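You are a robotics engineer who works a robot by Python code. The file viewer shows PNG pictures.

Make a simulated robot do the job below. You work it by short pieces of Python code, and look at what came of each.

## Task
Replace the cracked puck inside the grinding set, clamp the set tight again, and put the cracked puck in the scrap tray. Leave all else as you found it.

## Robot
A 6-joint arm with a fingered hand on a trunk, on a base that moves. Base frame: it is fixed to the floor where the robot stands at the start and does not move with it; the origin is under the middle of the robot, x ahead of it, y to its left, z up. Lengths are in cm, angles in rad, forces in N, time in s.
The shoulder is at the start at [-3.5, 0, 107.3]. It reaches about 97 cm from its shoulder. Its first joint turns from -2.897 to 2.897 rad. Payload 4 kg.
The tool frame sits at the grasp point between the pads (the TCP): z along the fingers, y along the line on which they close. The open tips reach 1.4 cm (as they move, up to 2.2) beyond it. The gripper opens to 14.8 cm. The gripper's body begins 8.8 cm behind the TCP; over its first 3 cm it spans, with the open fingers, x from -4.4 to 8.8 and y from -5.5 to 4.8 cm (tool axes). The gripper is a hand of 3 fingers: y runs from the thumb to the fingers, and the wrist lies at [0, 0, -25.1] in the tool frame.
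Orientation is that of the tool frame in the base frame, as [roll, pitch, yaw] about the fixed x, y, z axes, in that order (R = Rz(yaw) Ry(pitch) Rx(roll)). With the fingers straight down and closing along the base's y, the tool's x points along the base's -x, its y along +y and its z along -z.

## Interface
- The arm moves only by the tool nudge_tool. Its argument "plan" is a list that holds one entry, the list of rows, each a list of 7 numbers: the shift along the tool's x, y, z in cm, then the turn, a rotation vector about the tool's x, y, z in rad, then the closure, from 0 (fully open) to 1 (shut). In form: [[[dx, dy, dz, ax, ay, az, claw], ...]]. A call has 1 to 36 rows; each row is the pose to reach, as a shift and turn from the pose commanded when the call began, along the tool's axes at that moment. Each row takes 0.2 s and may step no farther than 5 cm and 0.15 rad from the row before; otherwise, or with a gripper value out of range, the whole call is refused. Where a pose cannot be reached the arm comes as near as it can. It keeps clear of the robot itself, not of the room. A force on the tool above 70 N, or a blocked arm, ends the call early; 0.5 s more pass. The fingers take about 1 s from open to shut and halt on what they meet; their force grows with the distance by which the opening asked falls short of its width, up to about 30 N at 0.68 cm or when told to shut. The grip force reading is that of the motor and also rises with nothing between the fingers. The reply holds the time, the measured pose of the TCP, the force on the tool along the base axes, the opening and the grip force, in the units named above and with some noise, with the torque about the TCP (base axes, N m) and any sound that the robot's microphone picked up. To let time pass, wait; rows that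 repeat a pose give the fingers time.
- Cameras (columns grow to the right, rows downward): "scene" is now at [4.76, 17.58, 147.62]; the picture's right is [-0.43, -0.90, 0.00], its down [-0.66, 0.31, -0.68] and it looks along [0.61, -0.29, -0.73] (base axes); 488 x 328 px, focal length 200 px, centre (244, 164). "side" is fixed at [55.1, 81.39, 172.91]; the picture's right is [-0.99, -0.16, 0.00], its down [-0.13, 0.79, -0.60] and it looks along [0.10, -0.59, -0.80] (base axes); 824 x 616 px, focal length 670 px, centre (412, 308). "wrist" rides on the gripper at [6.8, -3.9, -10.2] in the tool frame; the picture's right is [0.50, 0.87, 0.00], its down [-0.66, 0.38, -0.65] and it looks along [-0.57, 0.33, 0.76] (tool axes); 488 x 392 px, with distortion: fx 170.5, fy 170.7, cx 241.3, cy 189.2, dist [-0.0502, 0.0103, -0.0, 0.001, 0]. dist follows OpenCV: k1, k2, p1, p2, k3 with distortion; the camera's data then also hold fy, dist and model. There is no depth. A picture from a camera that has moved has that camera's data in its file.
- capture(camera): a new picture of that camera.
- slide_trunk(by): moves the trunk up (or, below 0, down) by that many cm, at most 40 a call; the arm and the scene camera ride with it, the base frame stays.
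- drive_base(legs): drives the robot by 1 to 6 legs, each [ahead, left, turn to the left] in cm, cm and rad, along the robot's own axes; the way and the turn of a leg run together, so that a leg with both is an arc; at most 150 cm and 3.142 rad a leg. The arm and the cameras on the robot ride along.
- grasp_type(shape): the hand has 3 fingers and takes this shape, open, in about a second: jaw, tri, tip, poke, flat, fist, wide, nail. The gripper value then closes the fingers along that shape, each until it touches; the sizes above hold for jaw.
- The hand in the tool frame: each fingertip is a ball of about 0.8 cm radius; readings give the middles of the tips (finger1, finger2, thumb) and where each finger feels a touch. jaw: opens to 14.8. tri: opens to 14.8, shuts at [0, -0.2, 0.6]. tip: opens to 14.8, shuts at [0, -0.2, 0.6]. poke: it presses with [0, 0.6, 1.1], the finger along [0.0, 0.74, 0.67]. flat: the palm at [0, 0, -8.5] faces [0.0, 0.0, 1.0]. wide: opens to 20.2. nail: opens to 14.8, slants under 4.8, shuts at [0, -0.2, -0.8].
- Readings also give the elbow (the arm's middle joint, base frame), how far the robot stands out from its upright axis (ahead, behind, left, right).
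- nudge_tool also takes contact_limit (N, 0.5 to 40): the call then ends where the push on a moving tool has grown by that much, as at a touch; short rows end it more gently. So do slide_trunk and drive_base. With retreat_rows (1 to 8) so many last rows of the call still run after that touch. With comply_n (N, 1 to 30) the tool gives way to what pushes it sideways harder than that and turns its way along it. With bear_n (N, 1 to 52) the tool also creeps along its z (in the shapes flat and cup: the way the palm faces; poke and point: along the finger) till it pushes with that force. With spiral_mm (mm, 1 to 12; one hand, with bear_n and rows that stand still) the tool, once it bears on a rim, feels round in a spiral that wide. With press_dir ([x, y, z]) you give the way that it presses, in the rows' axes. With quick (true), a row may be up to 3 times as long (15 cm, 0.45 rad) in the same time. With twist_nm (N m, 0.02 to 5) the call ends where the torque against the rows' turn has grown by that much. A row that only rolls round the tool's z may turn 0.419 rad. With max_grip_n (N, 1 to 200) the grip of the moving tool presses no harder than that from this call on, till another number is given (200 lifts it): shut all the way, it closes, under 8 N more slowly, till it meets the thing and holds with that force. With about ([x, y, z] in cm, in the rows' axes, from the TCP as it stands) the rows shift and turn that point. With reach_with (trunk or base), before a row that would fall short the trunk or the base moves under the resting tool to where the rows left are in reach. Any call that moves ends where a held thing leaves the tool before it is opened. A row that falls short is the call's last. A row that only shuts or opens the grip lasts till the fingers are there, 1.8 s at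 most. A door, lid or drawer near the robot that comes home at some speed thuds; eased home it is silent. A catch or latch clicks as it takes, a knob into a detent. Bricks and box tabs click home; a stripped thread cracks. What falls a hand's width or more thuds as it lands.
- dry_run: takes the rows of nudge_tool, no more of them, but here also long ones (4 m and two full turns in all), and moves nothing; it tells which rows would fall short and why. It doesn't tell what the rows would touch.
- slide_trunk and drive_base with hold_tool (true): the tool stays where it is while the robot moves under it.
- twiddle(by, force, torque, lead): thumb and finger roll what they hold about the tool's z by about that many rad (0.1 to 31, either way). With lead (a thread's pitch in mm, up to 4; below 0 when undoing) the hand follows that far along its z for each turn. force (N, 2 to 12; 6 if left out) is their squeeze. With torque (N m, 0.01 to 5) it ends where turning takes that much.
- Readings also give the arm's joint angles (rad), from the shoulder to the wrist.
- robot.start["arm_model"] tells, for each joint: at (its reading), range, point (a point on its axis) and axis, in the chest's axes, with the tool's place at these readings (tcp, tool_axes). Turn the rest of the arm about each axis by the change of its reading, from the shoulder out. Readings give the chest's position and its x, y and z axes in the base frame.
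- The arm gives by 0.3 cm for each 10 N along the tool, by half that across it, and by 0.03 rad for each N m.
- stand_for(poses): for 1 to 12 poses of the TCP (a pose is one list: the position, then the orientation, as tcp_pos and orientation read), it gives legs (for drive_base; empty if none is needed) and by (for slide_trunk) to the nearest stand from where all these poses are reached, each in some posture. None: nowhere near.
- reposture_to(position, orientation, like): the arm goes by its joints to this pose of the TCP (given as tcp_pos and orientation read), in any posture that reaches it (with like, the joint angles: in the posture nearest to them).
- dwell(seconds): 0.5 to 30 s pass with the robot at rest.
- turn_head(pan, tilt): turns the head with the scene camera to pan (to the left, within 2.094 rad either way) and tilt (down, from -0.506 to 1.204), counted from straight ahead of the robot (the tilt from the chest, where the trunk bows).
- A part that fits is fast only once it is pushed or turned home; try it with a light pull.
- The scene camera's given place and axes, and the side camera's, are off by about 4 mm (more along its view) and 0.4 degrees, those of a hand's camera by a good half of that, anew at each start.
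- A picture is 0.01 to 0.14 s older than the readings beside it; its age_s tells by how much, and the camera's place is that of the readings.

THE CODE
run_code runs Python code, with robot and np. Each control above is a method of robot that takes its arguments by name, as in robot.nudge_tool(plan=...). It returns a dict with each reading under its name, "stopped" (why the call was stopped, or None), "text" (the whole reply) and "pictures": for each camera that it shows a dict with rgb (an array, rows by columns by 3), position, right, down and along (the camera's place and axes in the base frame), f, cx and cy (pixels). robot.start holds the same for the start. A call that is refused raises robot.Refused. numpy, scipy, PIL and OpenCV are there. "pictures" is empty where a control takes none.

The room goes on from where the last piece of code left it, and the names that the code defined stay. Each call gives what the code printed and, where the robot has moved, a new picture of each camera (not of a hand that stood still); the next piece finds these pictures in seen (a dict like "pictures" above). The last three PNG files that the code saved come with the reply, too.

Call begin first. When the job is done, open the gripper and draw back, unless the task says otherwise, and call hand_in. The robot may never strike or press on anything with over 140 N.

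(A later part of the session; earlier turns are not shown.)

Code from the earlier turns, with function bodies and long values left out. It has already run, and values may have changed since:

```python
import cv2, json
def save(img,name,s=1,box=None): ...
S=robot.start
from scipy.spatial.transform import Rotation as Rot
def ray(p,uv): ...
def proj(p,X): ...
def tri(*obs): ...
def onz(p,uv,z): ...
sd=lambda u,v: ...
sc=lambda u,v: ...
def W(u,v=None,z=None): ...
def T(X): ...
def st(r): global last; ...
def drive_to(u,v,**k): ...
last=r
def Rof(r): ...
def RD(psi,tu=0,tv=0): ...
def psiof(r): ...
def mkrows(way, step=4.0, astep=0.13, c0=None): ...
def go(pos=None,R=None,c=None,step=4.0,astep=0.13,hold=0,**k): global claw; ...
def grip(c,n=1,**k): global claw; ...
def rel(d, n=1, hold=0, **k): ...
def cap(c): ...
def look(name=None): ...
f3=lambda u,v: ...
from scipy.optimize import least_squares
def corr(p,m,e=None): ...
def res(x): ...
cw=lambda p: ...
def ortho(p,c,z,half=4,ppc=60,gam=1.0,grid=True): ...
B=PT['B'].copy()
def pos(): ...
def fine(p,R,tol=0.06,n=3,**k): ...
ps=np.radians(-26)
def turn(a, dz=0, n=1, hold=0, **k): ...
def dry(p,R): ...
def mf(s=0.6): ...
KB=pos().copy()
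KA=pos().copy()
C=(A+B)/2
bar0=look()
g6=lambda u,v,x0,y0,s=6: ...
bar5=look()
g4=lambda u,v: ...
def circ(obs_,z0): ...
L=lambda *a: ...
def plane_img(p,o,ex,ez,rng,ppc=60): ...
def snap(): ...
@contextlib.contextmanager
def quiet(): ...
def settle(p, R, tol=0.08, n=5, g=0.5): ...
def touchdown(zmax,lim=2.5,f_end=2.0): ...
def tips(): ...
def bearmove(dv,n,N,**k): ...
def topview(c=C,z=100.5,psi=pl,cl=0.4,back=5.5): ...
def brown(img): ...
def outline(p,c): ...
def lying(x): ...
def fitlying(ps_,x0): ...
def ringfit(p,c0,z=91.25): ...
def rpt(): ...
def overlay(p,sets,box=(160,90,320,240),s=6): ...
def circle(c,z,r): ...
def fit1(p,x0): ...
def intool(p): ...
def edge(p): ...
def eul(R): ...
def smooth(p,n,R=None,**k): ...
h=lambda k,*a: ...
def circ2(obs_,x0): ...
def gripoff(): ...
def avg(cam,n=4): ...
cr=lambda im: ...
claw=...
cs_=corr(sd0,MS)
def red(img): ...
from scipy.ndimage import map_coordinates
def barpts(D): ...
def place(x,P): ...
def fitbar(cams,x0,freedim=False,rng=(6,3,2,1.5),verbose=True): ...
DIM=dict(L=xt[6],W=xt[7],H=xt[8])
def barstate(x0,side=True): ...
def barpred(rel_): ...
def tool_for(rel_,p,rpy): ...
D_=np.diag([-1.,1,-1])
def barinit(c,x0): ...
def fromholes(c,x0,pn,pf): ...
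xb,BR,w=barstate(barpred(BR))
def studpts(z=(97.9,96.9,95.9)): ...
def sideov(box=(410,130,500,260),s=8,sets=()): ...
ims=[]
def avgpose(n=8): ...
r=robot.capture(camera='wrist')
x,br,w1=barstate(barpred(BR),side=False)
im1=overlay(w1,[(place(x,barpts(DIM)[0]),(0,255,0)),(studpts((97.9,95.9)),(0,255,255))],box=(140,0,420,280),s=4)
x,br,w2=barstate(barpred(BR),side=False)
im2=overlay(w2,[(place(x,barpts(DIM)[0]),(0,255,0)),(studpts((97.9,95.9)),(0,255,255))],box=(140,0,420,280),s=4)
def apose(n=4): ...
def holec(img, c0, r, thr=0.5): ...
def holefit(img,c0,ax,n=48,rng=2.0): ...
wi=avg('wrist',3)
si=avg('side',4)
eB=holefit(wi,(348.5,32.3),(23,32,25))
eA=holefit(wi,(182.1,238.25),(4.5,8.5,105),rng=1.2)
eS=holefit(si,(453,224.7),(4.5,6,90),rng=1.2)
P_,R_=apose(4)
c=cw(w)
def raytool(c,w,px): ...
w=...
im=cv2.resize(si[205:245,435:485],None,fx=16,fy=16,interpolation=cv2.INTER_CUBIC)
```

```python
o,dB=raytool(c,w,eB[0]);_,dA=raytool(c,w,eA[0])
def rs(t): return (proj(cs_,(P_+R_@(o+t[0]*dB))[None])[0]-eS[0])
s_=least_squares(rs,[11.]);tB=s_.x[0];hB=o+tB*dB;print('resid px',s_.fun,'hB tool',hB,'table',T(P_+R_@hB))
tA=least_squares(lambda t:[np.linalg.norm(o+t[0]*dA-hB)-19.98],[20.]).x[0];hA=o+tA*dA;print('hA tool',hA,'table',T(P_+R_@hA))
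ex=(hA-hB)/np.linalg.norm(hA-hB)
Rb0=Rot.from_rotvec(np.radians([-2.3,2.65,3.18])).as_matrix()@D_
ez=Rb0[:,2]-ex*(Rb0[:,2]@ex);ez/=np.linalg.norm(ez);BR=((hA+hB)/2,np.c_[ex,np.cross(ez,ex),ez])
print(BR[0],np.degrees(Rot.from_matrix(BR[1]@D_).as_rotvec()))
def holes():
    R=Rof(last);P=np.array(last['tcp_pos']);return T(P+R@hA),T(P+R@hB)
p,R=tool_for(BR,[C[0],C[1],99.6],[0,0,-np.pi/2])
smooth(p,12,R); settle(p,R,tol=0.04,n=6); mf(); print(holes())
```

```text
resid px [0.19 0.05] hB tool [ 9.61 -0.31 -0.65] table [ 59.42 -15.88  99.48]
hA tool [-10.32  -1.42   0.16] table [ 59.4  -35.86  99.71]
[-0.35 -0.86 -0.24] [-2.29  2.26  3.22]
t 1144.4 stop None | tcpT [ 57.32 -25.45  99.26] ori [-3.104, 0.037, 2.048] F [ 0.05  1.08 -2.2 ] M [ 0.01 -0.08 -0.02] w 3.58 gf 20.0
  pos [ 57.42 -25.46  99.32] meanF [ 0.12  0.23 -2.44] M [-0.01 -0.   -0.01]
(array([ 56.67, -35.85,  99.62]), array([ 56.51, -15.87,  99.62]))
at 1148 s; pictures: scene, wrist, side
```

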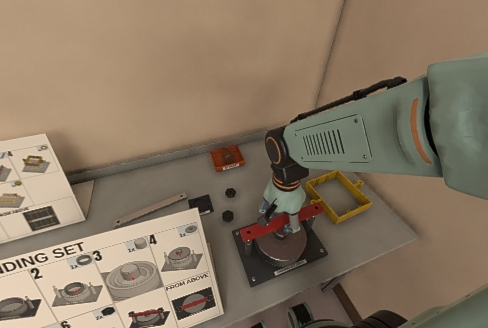

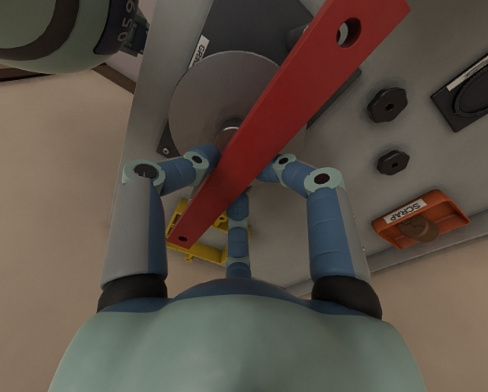

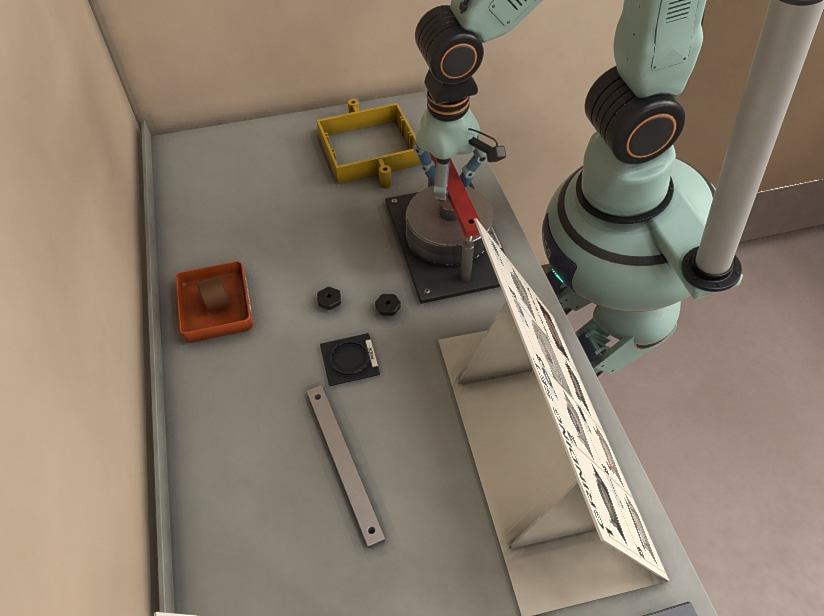

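```python
def hp():
    global eA,eB,wi
    wi=avg('wrist',2)
    for rg in (3,2):
        eB=holefit(wi,eB[0],(22,32,30),rng=rg);eA=holefit(wi,eA[0],(4.5,8,104),rng=rg*.6)
    print('   px B',np.round(eB[0],2),'A',np.round(eA[0],2))
hp()
turn(-0.004,n=1,hold=1); rel([0.03,0.02,0],1,hold=1); print(holes())
for i in range(8):
    with quiet(): rel([0,0,-0.15],2)
    f=mf(); print('   holes',*holes()); hp()
    if f[2]>-0.5: break
save(wi[0:280,140:420],'o.png',3)
```

```text
px B [348.36  32.48] A [182.55 238.43]
t 1148.7 stop None | tcpT [ 57.41 -25.56  99.36] ori [-3.094, 0.041, 2.048] F [-0.16  0.62 -2.3 ] M [ 0.01 -0.02  0.  ] w 3.61 gf 20.1
t 1149.2 stop None | tcpT [ 57.4  -25.57  99.36] ori [-3.094, 0.041, 2.051] F [ 0.51  0.65 -2.8 ] M [ 0.01 -0.04  0.01] w 3.61 gf 20.4
(array([ 56.56, -35.95,  99.69]), array([ 56.58, -15.97,  99.63]))
  pos [ 57.59 -25.39  99.12] meanF [-0.21  0.3  -2.47] M [ 0.03 -0.    0.01]
   holes [ 56.74 -35.76  99.45] [ 56.77 -15.79  99.39]
   px B [348.35  32.47] A [182.54 238.42]
  pos [ 57.49 -25.32  99.  ] meanF [-0.13 -0.36 -1.62] M [-0.   -0.01 -0.02]
   holes [ 56.65 -35.7   99.33] [ 56.67 -15.72  99.27]
   px B [348.4   32.55] A [182.55 238.48]
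  pos [ 57.51 -25.3   98.99] meanF [-0.75 -2.43 -0.47] M [-0.02 -0.    0.05]
   holes [ 56.66 -35.67  99.32] [ 56.69 -15.69  99.26]
   px B [348.07  33.02] A [182.34 238.59]
at 1153 s; pictures: scene, wrist, side, o.png
```

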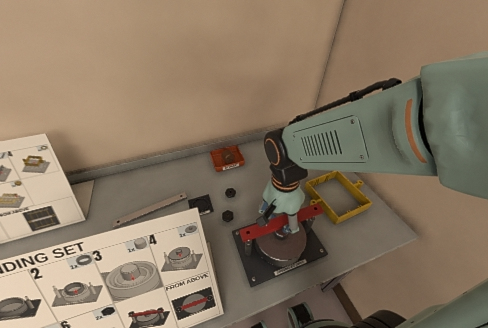

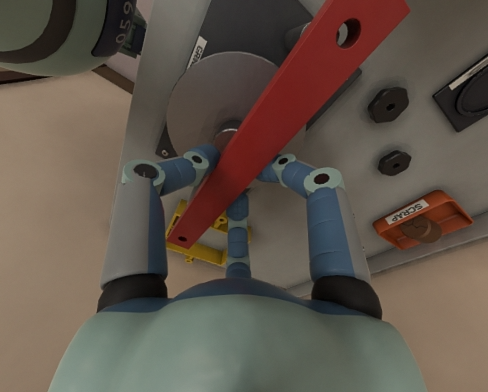

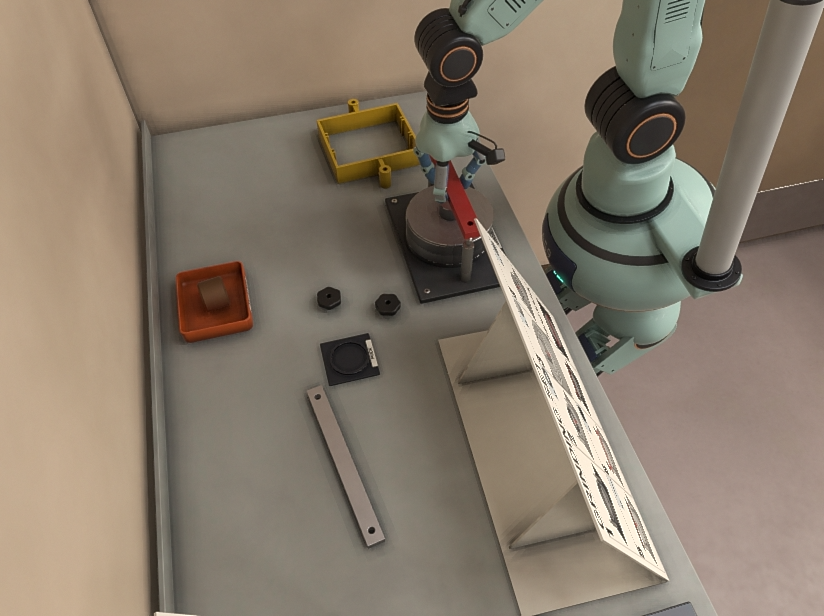

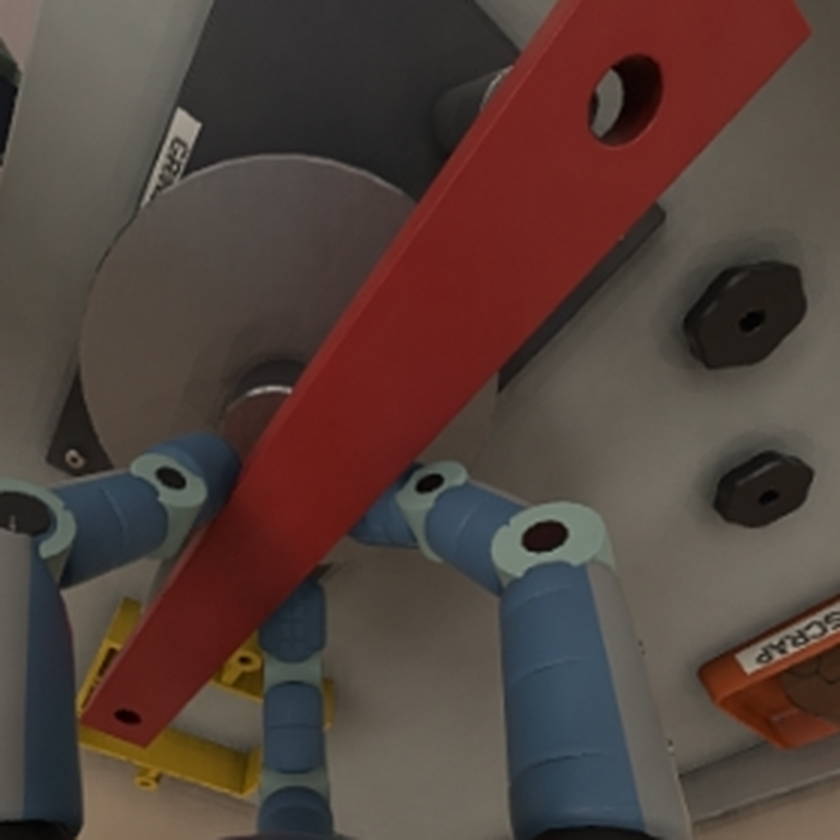

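```python
def zoomB(box=(325,5,375,60),s=16,th=1.2):
    with quiet(): w=look()
    w=dict(w);w['rgb']=avg('wrist',4)
    a=np.linspace(0,2*np.pi,40,endpoint=False);R=w['R'];P=w['tcp']
    circ=lambda r,dz:np.array([P+R@(hB+BR[1]@[r*np.cos(t),r*np.sin(t),-dz]) for t in a])
    st_=W(np.array([[B[0]+.4*np.cos(t),B[1]+.4*np.sin(t),97.9] for t in a]))
    return np.hstack([overlay(w,[],box=box,s=s),overlay(w,[(circ(.5,0),(0,255,0)),(circ(.5,th),(255,255,0)),(st_,(0,255,255))],box=box,s=s)])
save(zoomB(),'o.png',1)
save(sideov(box=(450,205,495,255),s=16,sets=[(studpts((97.9,95.9)),(0,255,255))]),'s.png',1)
```

```text
at 1153 s; pictures: scene, wrist, side, o.png, s.png
```

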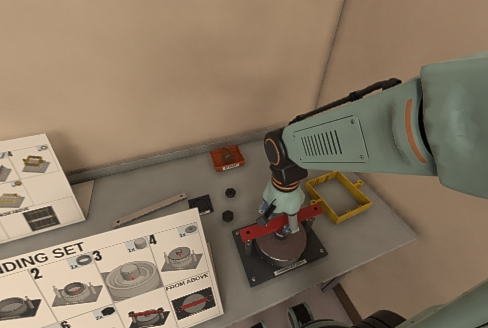

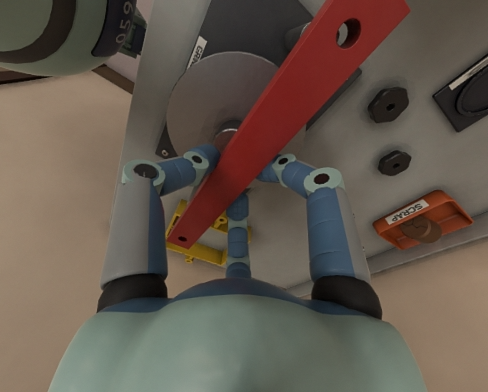

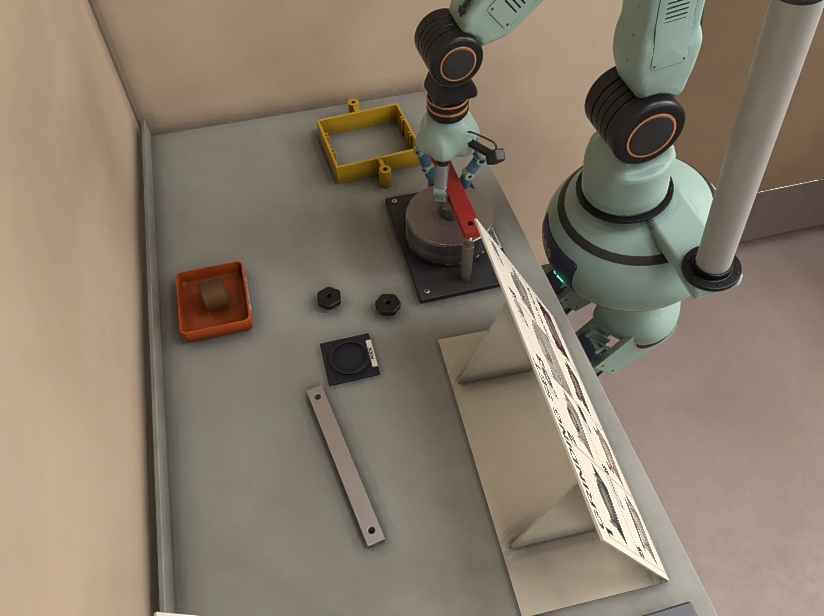

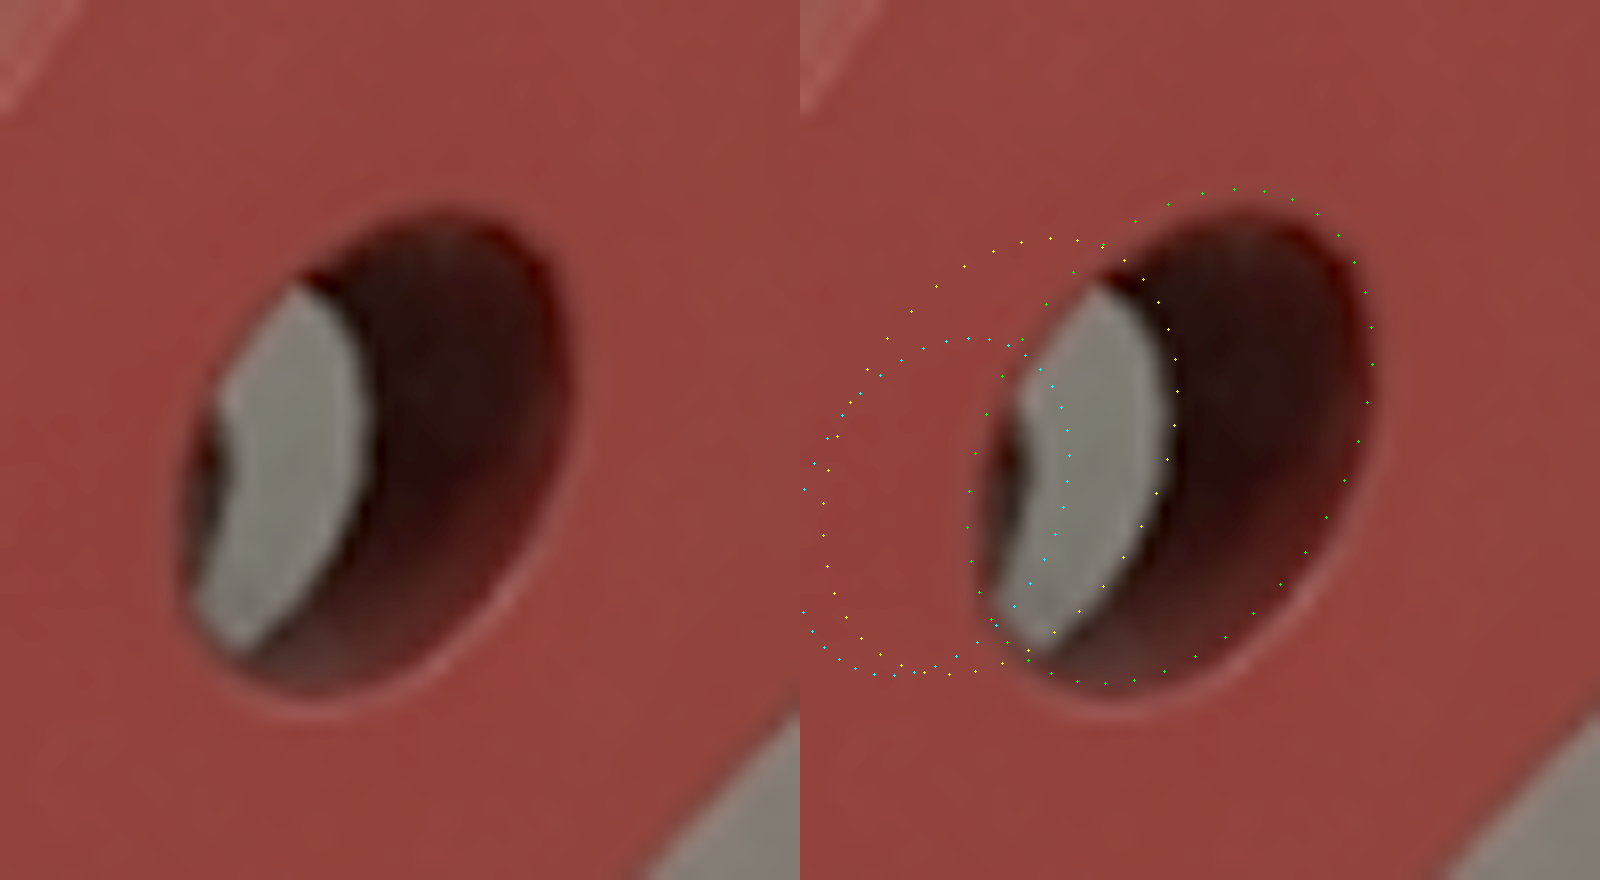

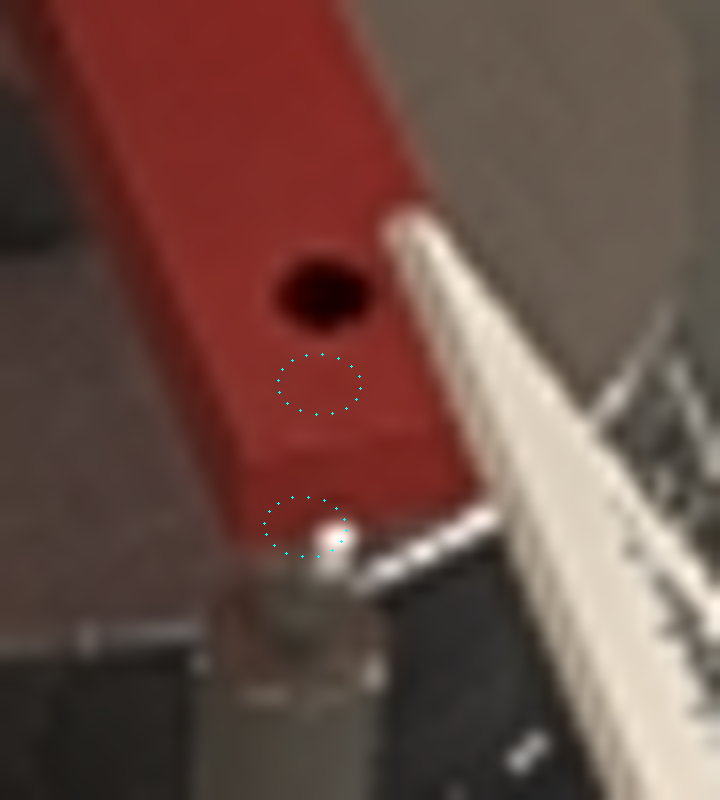

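```python
rel([0,0,0.2],2); rel([-0.12,-0.22,0],2,hold=1); mf(); print(*holes()); hp()
rel([0,0,-0.2],2); mf(); print(*holes()); hp()
save(zoomB(),'o.png',1)
```

```text
t 1154.0 stop None | tcpT [ 57.49 -25.17  99.05] ori [-3.094, 0.041, 2.051] F [ 0.16 -0.62 -1.6 ] M [0.   0.01 0.01] w 3.61 gf 20.3
t 1154.6 stop None | tcpT [ 57.39 -25.62  99.09] ori [-3.094, 0.039, 2.051] F [ 0.76 -0.01 -2.5 ] M [-0.01 -0.   -0.01] w 3.61 gf 19.9
  pos [ 57.42 -25.62  99.1 ] meanF [ 0.31  0.2  -2.1 ] M [-0.02 -0.02  0.03]
[ 56.57 -36.    99.43] [ 56.6  -16.02  99.37]
   px B [348.46  32.85] A [182.29 238.3 ]
t 1156.0 stop None | tcpT [ 57.49 -25.5   99.01] ori [-3.094, 0.041, 2.051] F [-0.71  0.87 -2.4 ] M [0.02 0.   0.03] w 3.61 gf 20.5
  pos [ 57.49 -25.5   99.01] meanF [-0.94  0.02 -2.15] M [-0.   -0.03  0.01]
[ 56.65 -35.88  99.32] [ 56.67 -15.9   99.3 ]
   px B [348.64  32.72] A [182.37 238.05]
at 1157 s; pictures: scene, wrist, side, o.png
```

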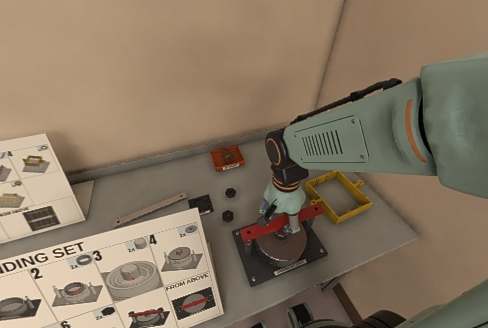

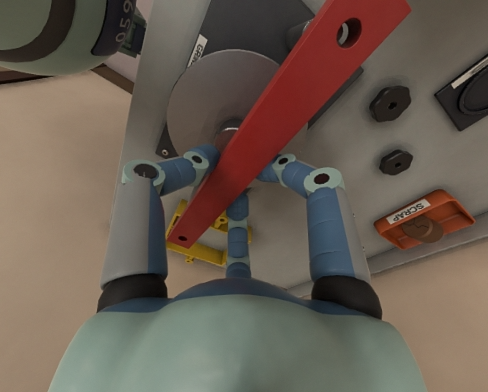

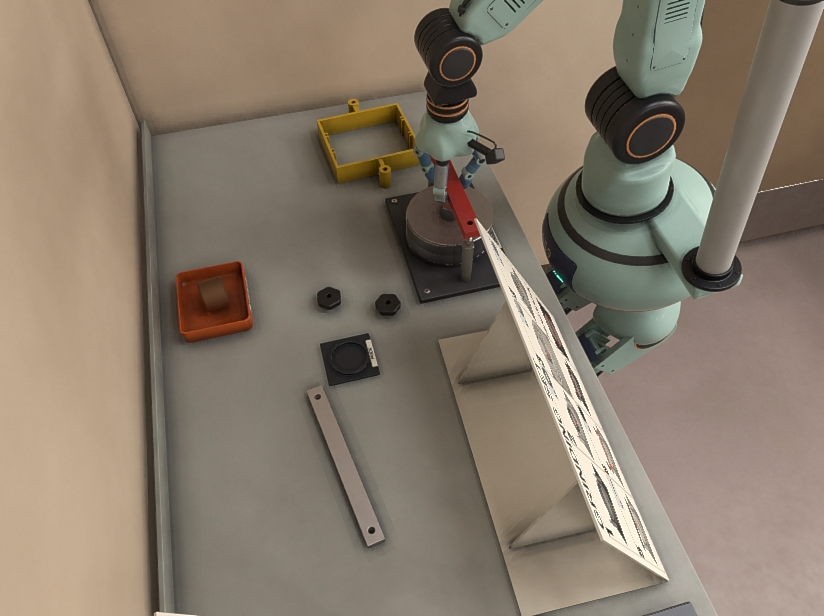

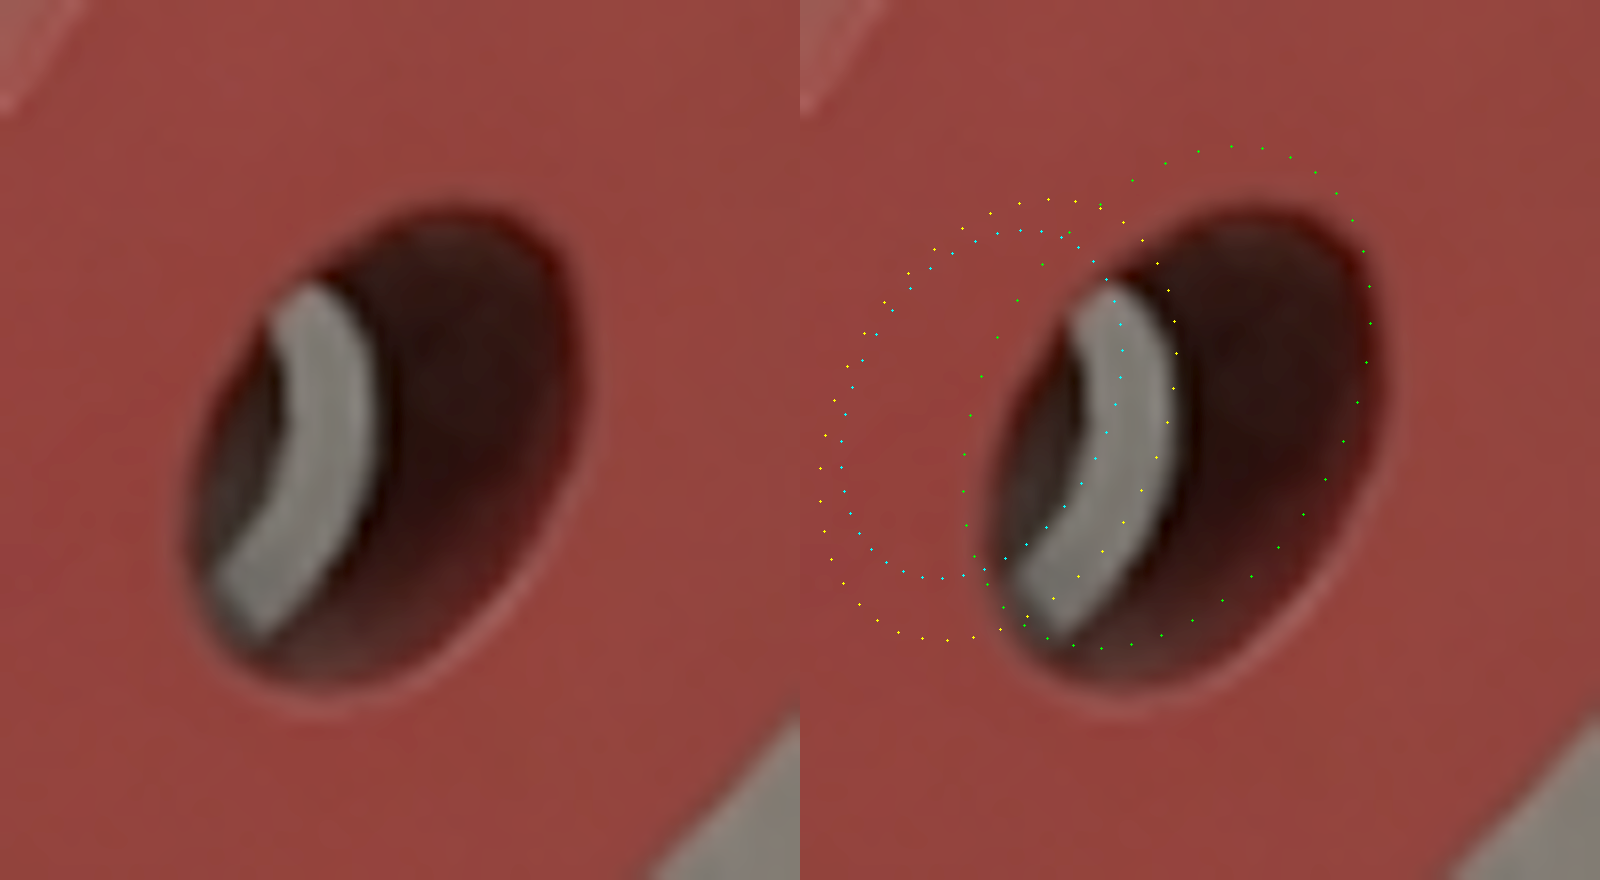

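```python
rel([-0.12,-0.03,0],2,hold=1); mf(); print(*holes()); hp()
for i in range(4):
    with quiet(): rel([0,0,-0.15],2)
    f=mf(); print('   holes',*holes()); hp()
    if f[2]>0.5 or np.hypot(*f[:2])>3: break
save(zoomB(),'o.png',1)
```

```text
t 1157.7 stop None | tcpT [ 57.3  -25.52  98.77] ori [-3.092, 0.041, 2.051] F [-0.77  0.24 -2.7 ] M [ 0.05 -0.01  0.  ] w 3.61 gf 19.6
  pos [ 57.32 -25.52  98.8 ] meanF [-0.09 -0.09 -2.4 ] M [-0.02 -0.04  0.03]
[ 56.48 -35.9   99.13] [ 56.5  -15.92  99.07]
   px B [348.37  32.75] A [182.24 238.3 ]
  pos [ 57.28 -25.61  98.7 ] meanF [ 0.15  0.07 -2.37] M [ 0.   -0.02 -0.02]
   holes [ 56.43 -35.99  99.03] [ 56.46 -16.01  98.97]
   px B [348.36  32.77] A [182.32 238.32]
  pos [ 57.18 -25.59  98.56] meanF [ 1.2  -0.12 -2.31] M [ 0.06 -0.02 -0.04]
   holes [ 56.31 -35.96  98.85] [ 56.38 -15.98  98.87]
   px B [347.91  32.68] A [182.28 239.03]
  pos [ 57.27 -25.63  98.43] meanF [ 0.29  0.5  -2.29] M [ 0.    0.01 -0.01]
   holes [ 56.41 -36.    98.74] [ 56.47 -16.02  98.72]
   px B [346.7   32.23] A [181.9  240.17]
  pos [ 57.26 -25.62  98.1 ] meanF [ 0.26 -0.06 -2.91] M [-0.03 -0.01 -0.03]
   holes [ 56.4  -36.    98.41] [ 56.46 -16.02  98.39]
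   px B [347.13  32.38] A [182.34 239.54]
at 1164 s; pictures: scene, wrist, side, o.png
```

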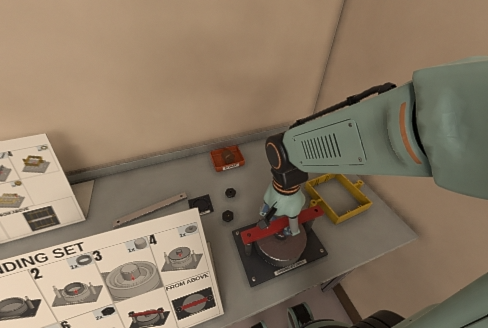

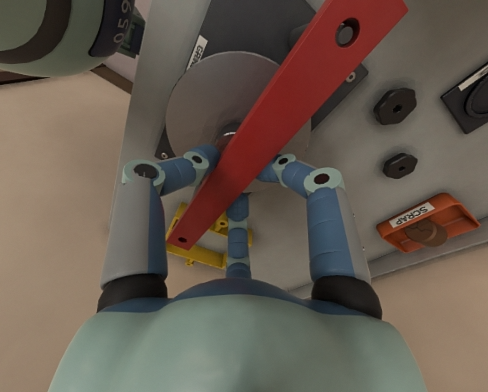

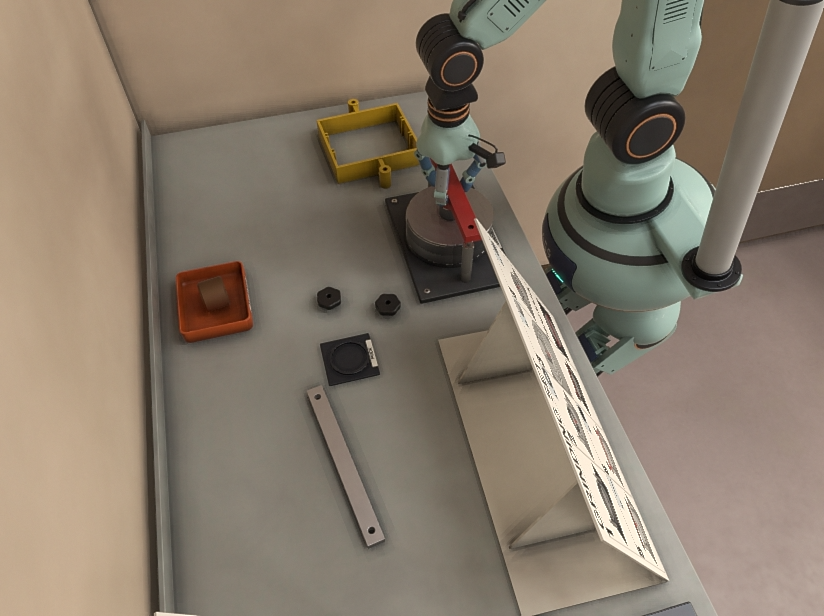

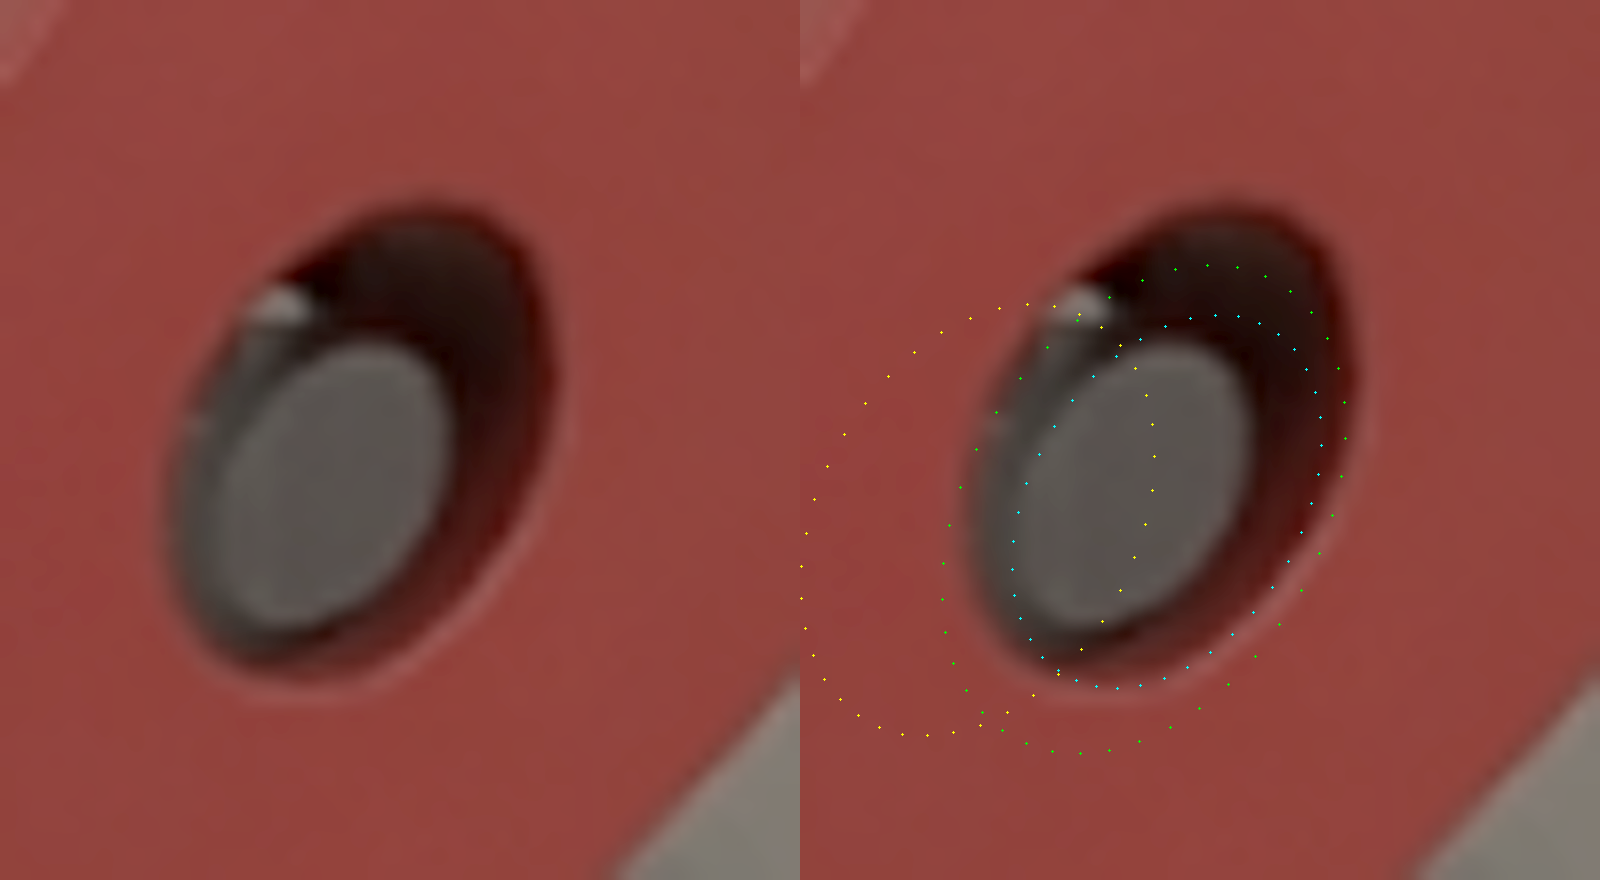

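```python
for i in range(12):
    with quiet(): rel([0,0,-0.25],2)
    f=mf()
    if f[2]>-0.3 or np.hypot(*f[:2])>3.5: break
    if np.hypot(*f[:2])>1.2:
        with quiet(): rel([*np.clip(f[:2]*0.03,-.08,.08),0],1)
print(*holes()); tips()
p=look(); save(p['rgb'][0:280,140:420],'o.png',3)
save(sideov(box=(410,160,500,270),s=8),'s.png',1)
```

```text
pos [ 57.33 -25.48  97.98] meanF [ 0.42 -0.11 -2.06] M [-0.04 -0.01 -0.04]
  pos [ 57.37 -25.59  97.74] meanF [-0.14 -0.16 -2.2 ] M [-0.03 -0.04 -0.01]
  pos [ 57.27 -25.6   97.51] meanF [ 0.92  0.19 -2.26] M [0.04 0.01 0.  ]
  pos [ 57.34 -25.54  97.33] meanF [ 2.24 -0.6  -2.07] M [ 0.    0.   -0.02]
  pos [ 57.19 -25.54  96.83] meanF [ 0.69  0.22 -2.49] M [ 0.03 -0.03 -0.05]
  pos [ 57.31 -25.5   96.74] meanF [ 0.1   0.06 -2.69] M [ 0.01 -0.02 -0.02]
  pos [ 57.17 -25.57  96.51] meanF [ 0.44  1.5  -1.92] M [ 0.05 -0.02 -0.05]
  pos [ 57.38 -25.64  96.2 ] meanF [ 0.   -0.24 -1.9 ] M [ 0.03 -0.01 -0.04]
  pos [ 57.33 -25.5   95.91] meanF [ 0.02  0.39 -2.01] M [ 0.   -0.01  0.02]
  pos [ 57.27 -25.47  95.82] meanF [0.05 0.04 0.39] M [ 0.01  0.05 -0.01]
[ 56.44 -35.85  96.16] [ 56.44 -15.87  96.08]
   r [1.69 2.65 2.64] z [0.42 0.41 0.59] abs z [95.4  95.41 95.23] touch [[1.28, 0.73, 0.44], [-2.46, 0.7, 0.39], [-0.04, -2.21, 0.59]] gf 19.8
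t 1177.7 stop None | tcpT [ 57.27 -25.47  95.82] ori [-3.091, 0.04, 2.051] F [-0.32  0.26  1.5 ] M [0.   0.05 0.02] w 3.67 gf 20.2
at 1178 s; pictures: scene, wrist, side, o.png, s.png
```

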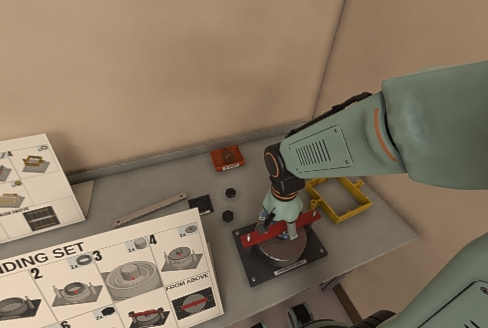

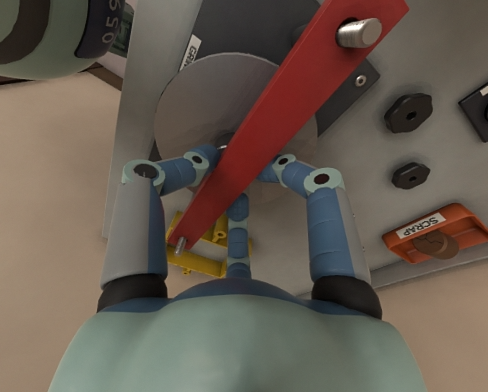

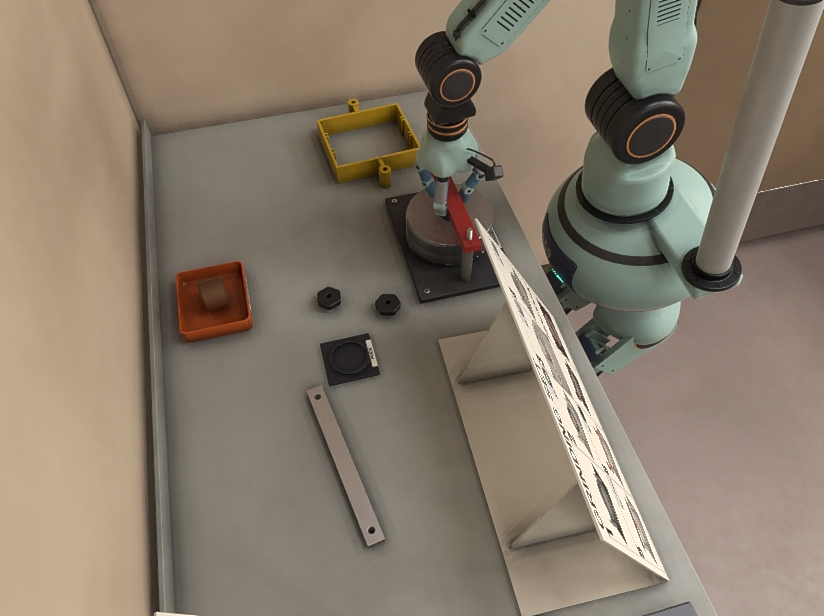

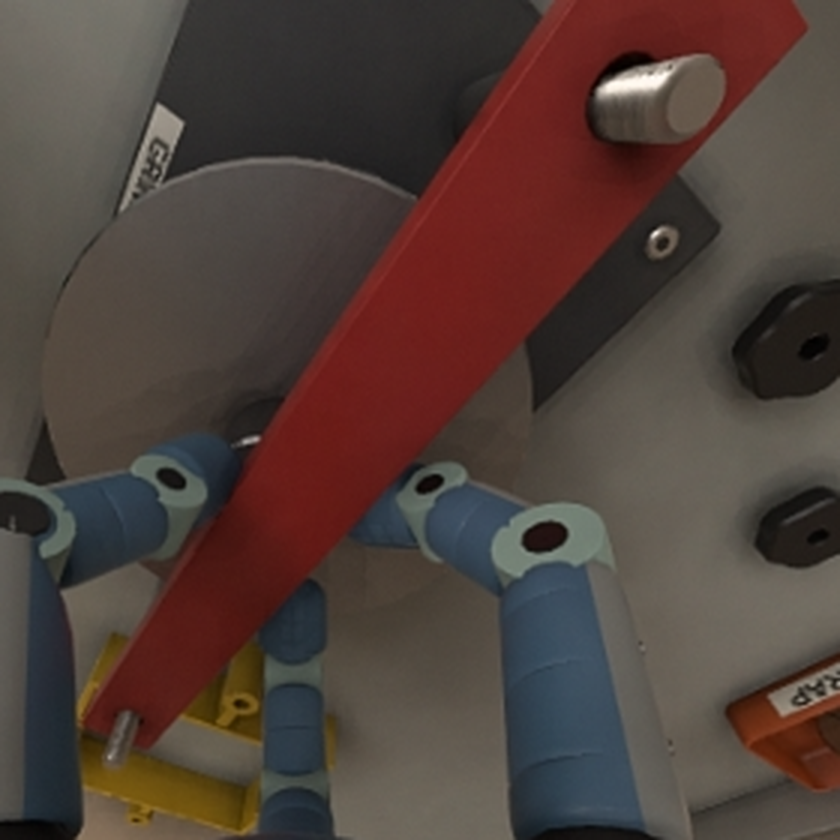

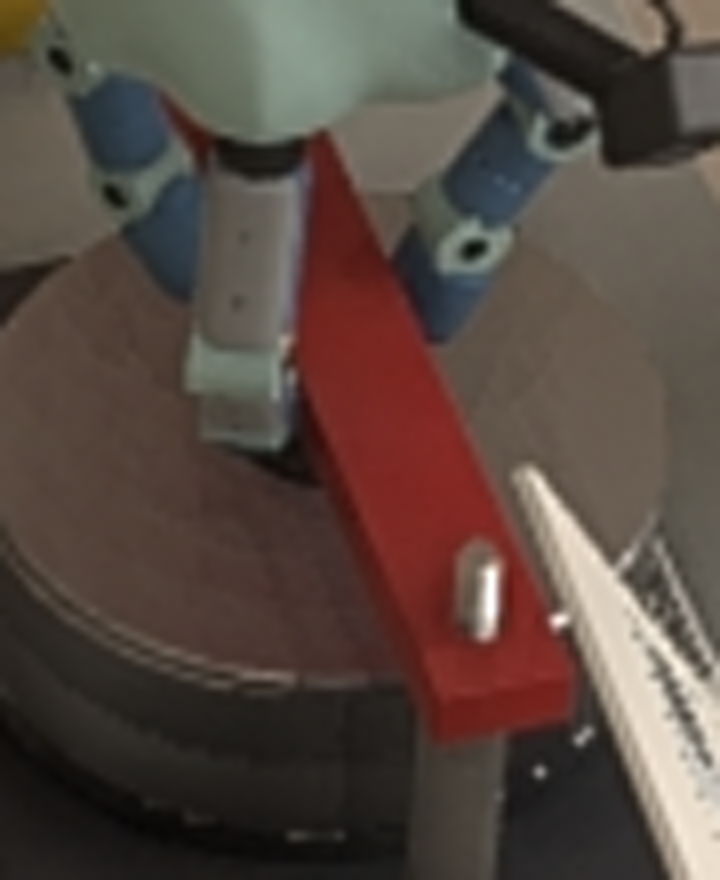

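```python
grip(1.0,3,max_grip_n=3); mf()
grip(0.5,3); mf()
smooth(pos()+[0,0,4],10)
print(T(bar0['tcp']),psiof({'orientation':Rot.from_matrix(bar0['R']).as_euler('xyz')}) )
go(T(bar0['tcp']),bar0['R']); settle(T(bar0['tcp']),bar0['R'],tol=0.05)
bar9=look()
save(np.hstack([bar0['rgb'][0:260,140:380],bar9['rgb'][0:260,140:380]]),'o.png',3)
x0=np.r_[56.55,-25.9,95.9,0,0,-np.pi/2]
for b in (bar0,bar9): fitbar([(cw(b),1)],x0,rng=(3,2,1.5))
```

```text
t 1178.7 stop None | tcpT [ 57.24 -25.49  95.84] ori [-3.09, 0.041, 2.045] F [-1.08  0.27  2.6 ] M [-0.02  0.06 -0.15] w 3.86 gf 4.3
  pos [ 57.22 -25.49  95.85] meanF [-1.16 -0.35  1.52] M [-0.03  0.09 -0.08]
t 1181.0 stop None | tcpT [ 57.27 -25.58  95.92] ori [-3.09, 0.041, 2.046] F [0.35 1.27 0.7 ] M [-0.02 -0.   -0.01] w 7.33 gf 0.0
  pos [ 57.27 -25.58  95.92] meanF [0.42 0.1  0.06] M [ 0.   -0.02  0.02]
t 1184.0 stop None | tcpT [ 57.29 -25.5   99.59] ori [-3.099, 0.036, 2.054] F [-0.18 -1.13  0.8 ] M [ 0.02 -0.01  0.  ] w 7.33 gf 0.1
[ 56.97 -25.5  102.8 ] -1.5707076618244156
t 1184.7 stop None | tcpT [ 57.21 -25.38 102.98] ori [3.134, 0.005, 1.996] F [ 0.29 -0.57 -0.1 ] M [ 0.01  0.   -0.01] w 7.33 gf 0.0
t 1187.7 stop None | tcpT [ 56.92 -25.46 102.82] ori [-3.139, 0.001, 1.995] F [-0.65 -0.47 -0.2 ] M [-0.01 -0.02  0.  ] w 7.33 gf 0.2
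bar [ 56.56 -25.97  95.78] rpy deg [ -5.02   0.87 -89.78] dim [11.76  1.49  0.46] n [132] med 0.1
bar [ 56.7  -25.96  95.92] rpy deg [ -2.71   1.01 -89.69] dim [11.76  1.47  0.46] n [128] med 0.1
at 1188 s; pictures: scene, wrist, side, o.png
```

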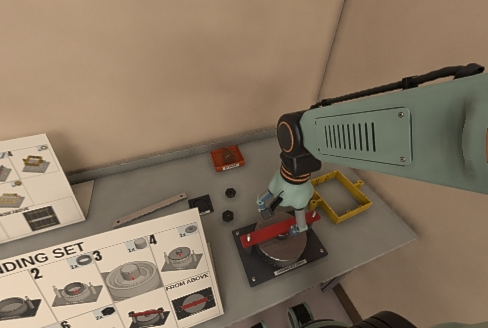

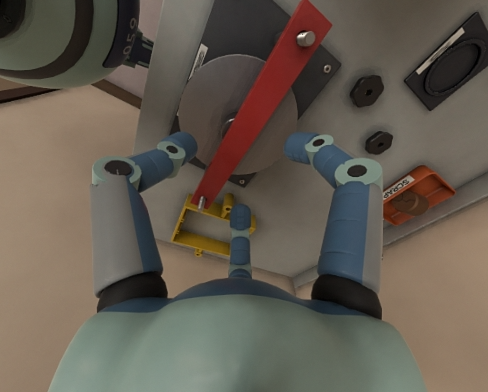

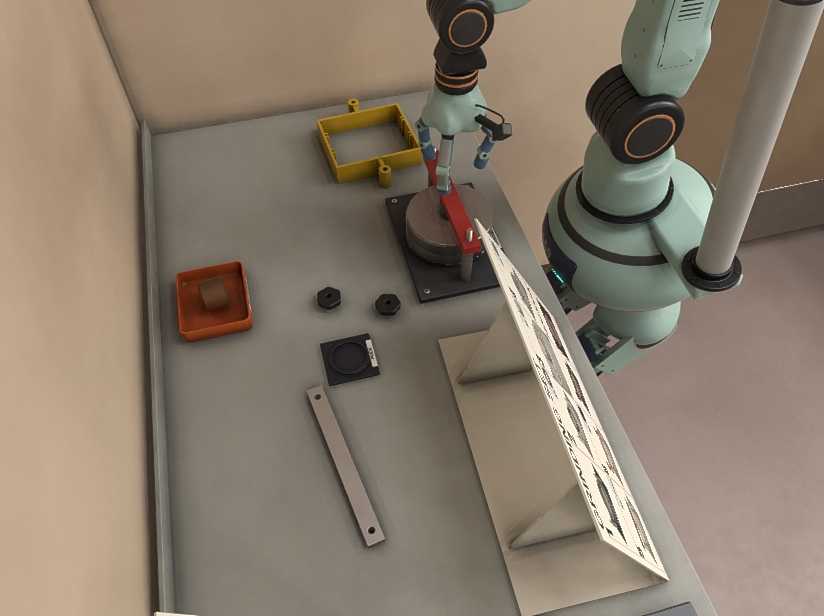

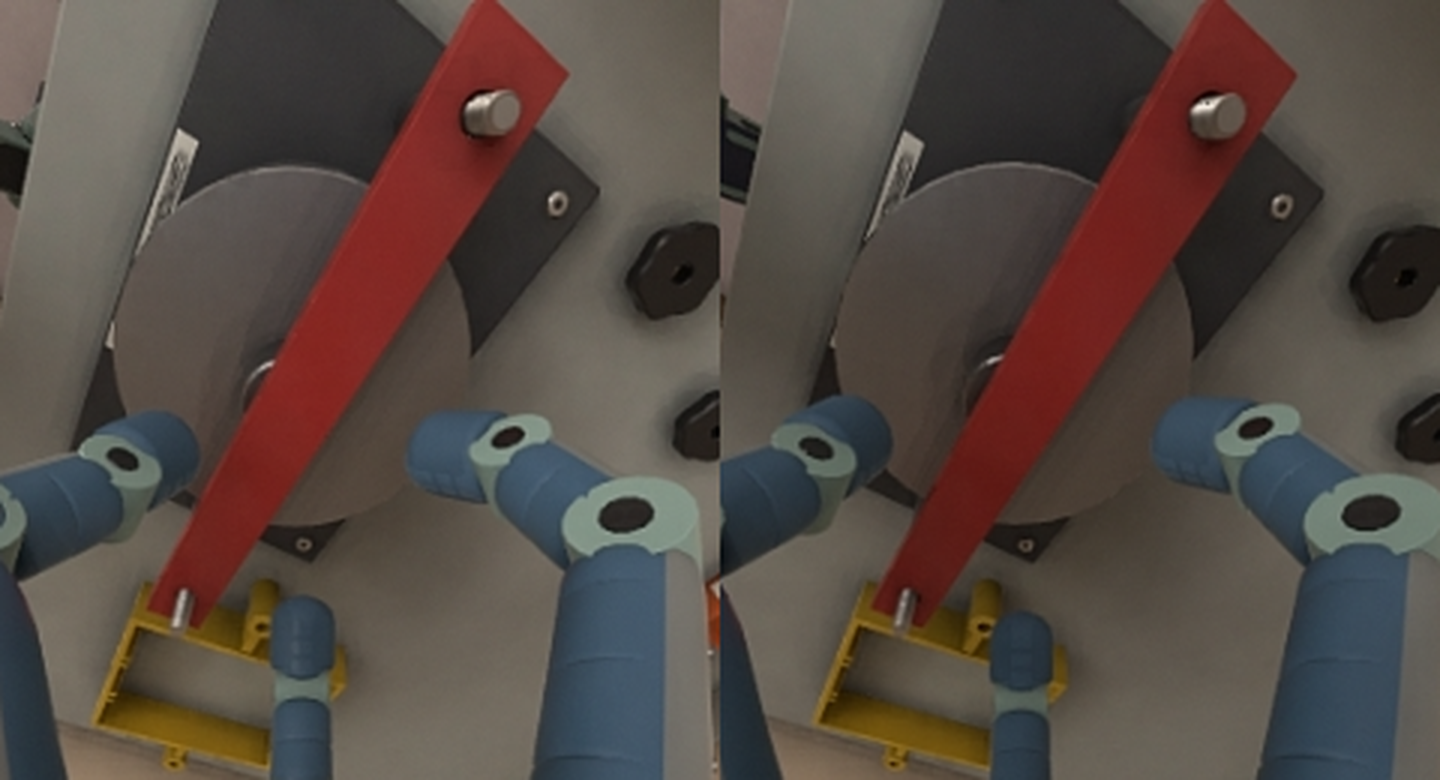

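```python
go([66,-21,103],ps)
st(robot.grasp_type(shape='tip')); claw=0
go([KA[0],KA[1],99],ps,c=0.58)
go([KA[0],KA[1],91.5],ps); settle([KA[0],KA[1],91.5],ps)
k1=look()
save(np.hstack([ortho(cw(k1),KA,86.8,half=3,ppc=100,gam=.5),ortho(cw(k1),KB,86.8,half=3,ppc=100,gam=.5)]),'o.png',1)
a=S['pictures']['side']['rgb'] if 'pictures' in S else S['side']['rgb']
b=avg('side',4)
save(np.hstack([a[130:310,380:510],b[130:310,380:510]]),'s.png',5)
```

```text
t 1189.9 stop None | tcpT [ 65.93 -21.18 102.92] ori [3.139, -0.003, 3.111] F [0.07 0.41 0.  ] M [0.01 0.03 0.  ] w 7.33 gf 0.1
t 1190.8 stop None | tcpT [ 65.91 -21.2  102.92] ori [3.137, -0.001, 3.109] F [-0.26 -0.1  -0.5 ] M [-0.01  0.02 -0.01] w 14.02 gf 0.1
t 1192.2 stop None | tcpT [ 79.67 -17.77  98.37] ori [-3.141, 0.0, 3.106] F [-0.09  0.04 -0.3 ] M [0.01 0.   0.  ] w 8.8 gf 0.1
t 1193.1 stop None | tcpT [ 79.42 -17.76  91.81] ori [3.142, 0.001, 3.118] F [ 0.04  0.09 -0.6 ] M [-0.02 -0.    0.01] w 6.18 gf 0.0
t 1196.6 stop None | tcpT [ 79.56 -17.49  91.59] ori [3.141, 0.002, 3.108] F [ 0.44  0.24 -0.1 ] M [-0.01  0.    0.  ] w 6.15 gf 0.1
at 1197 s; pictures: scene, wrist, side, o.png, s.png
```

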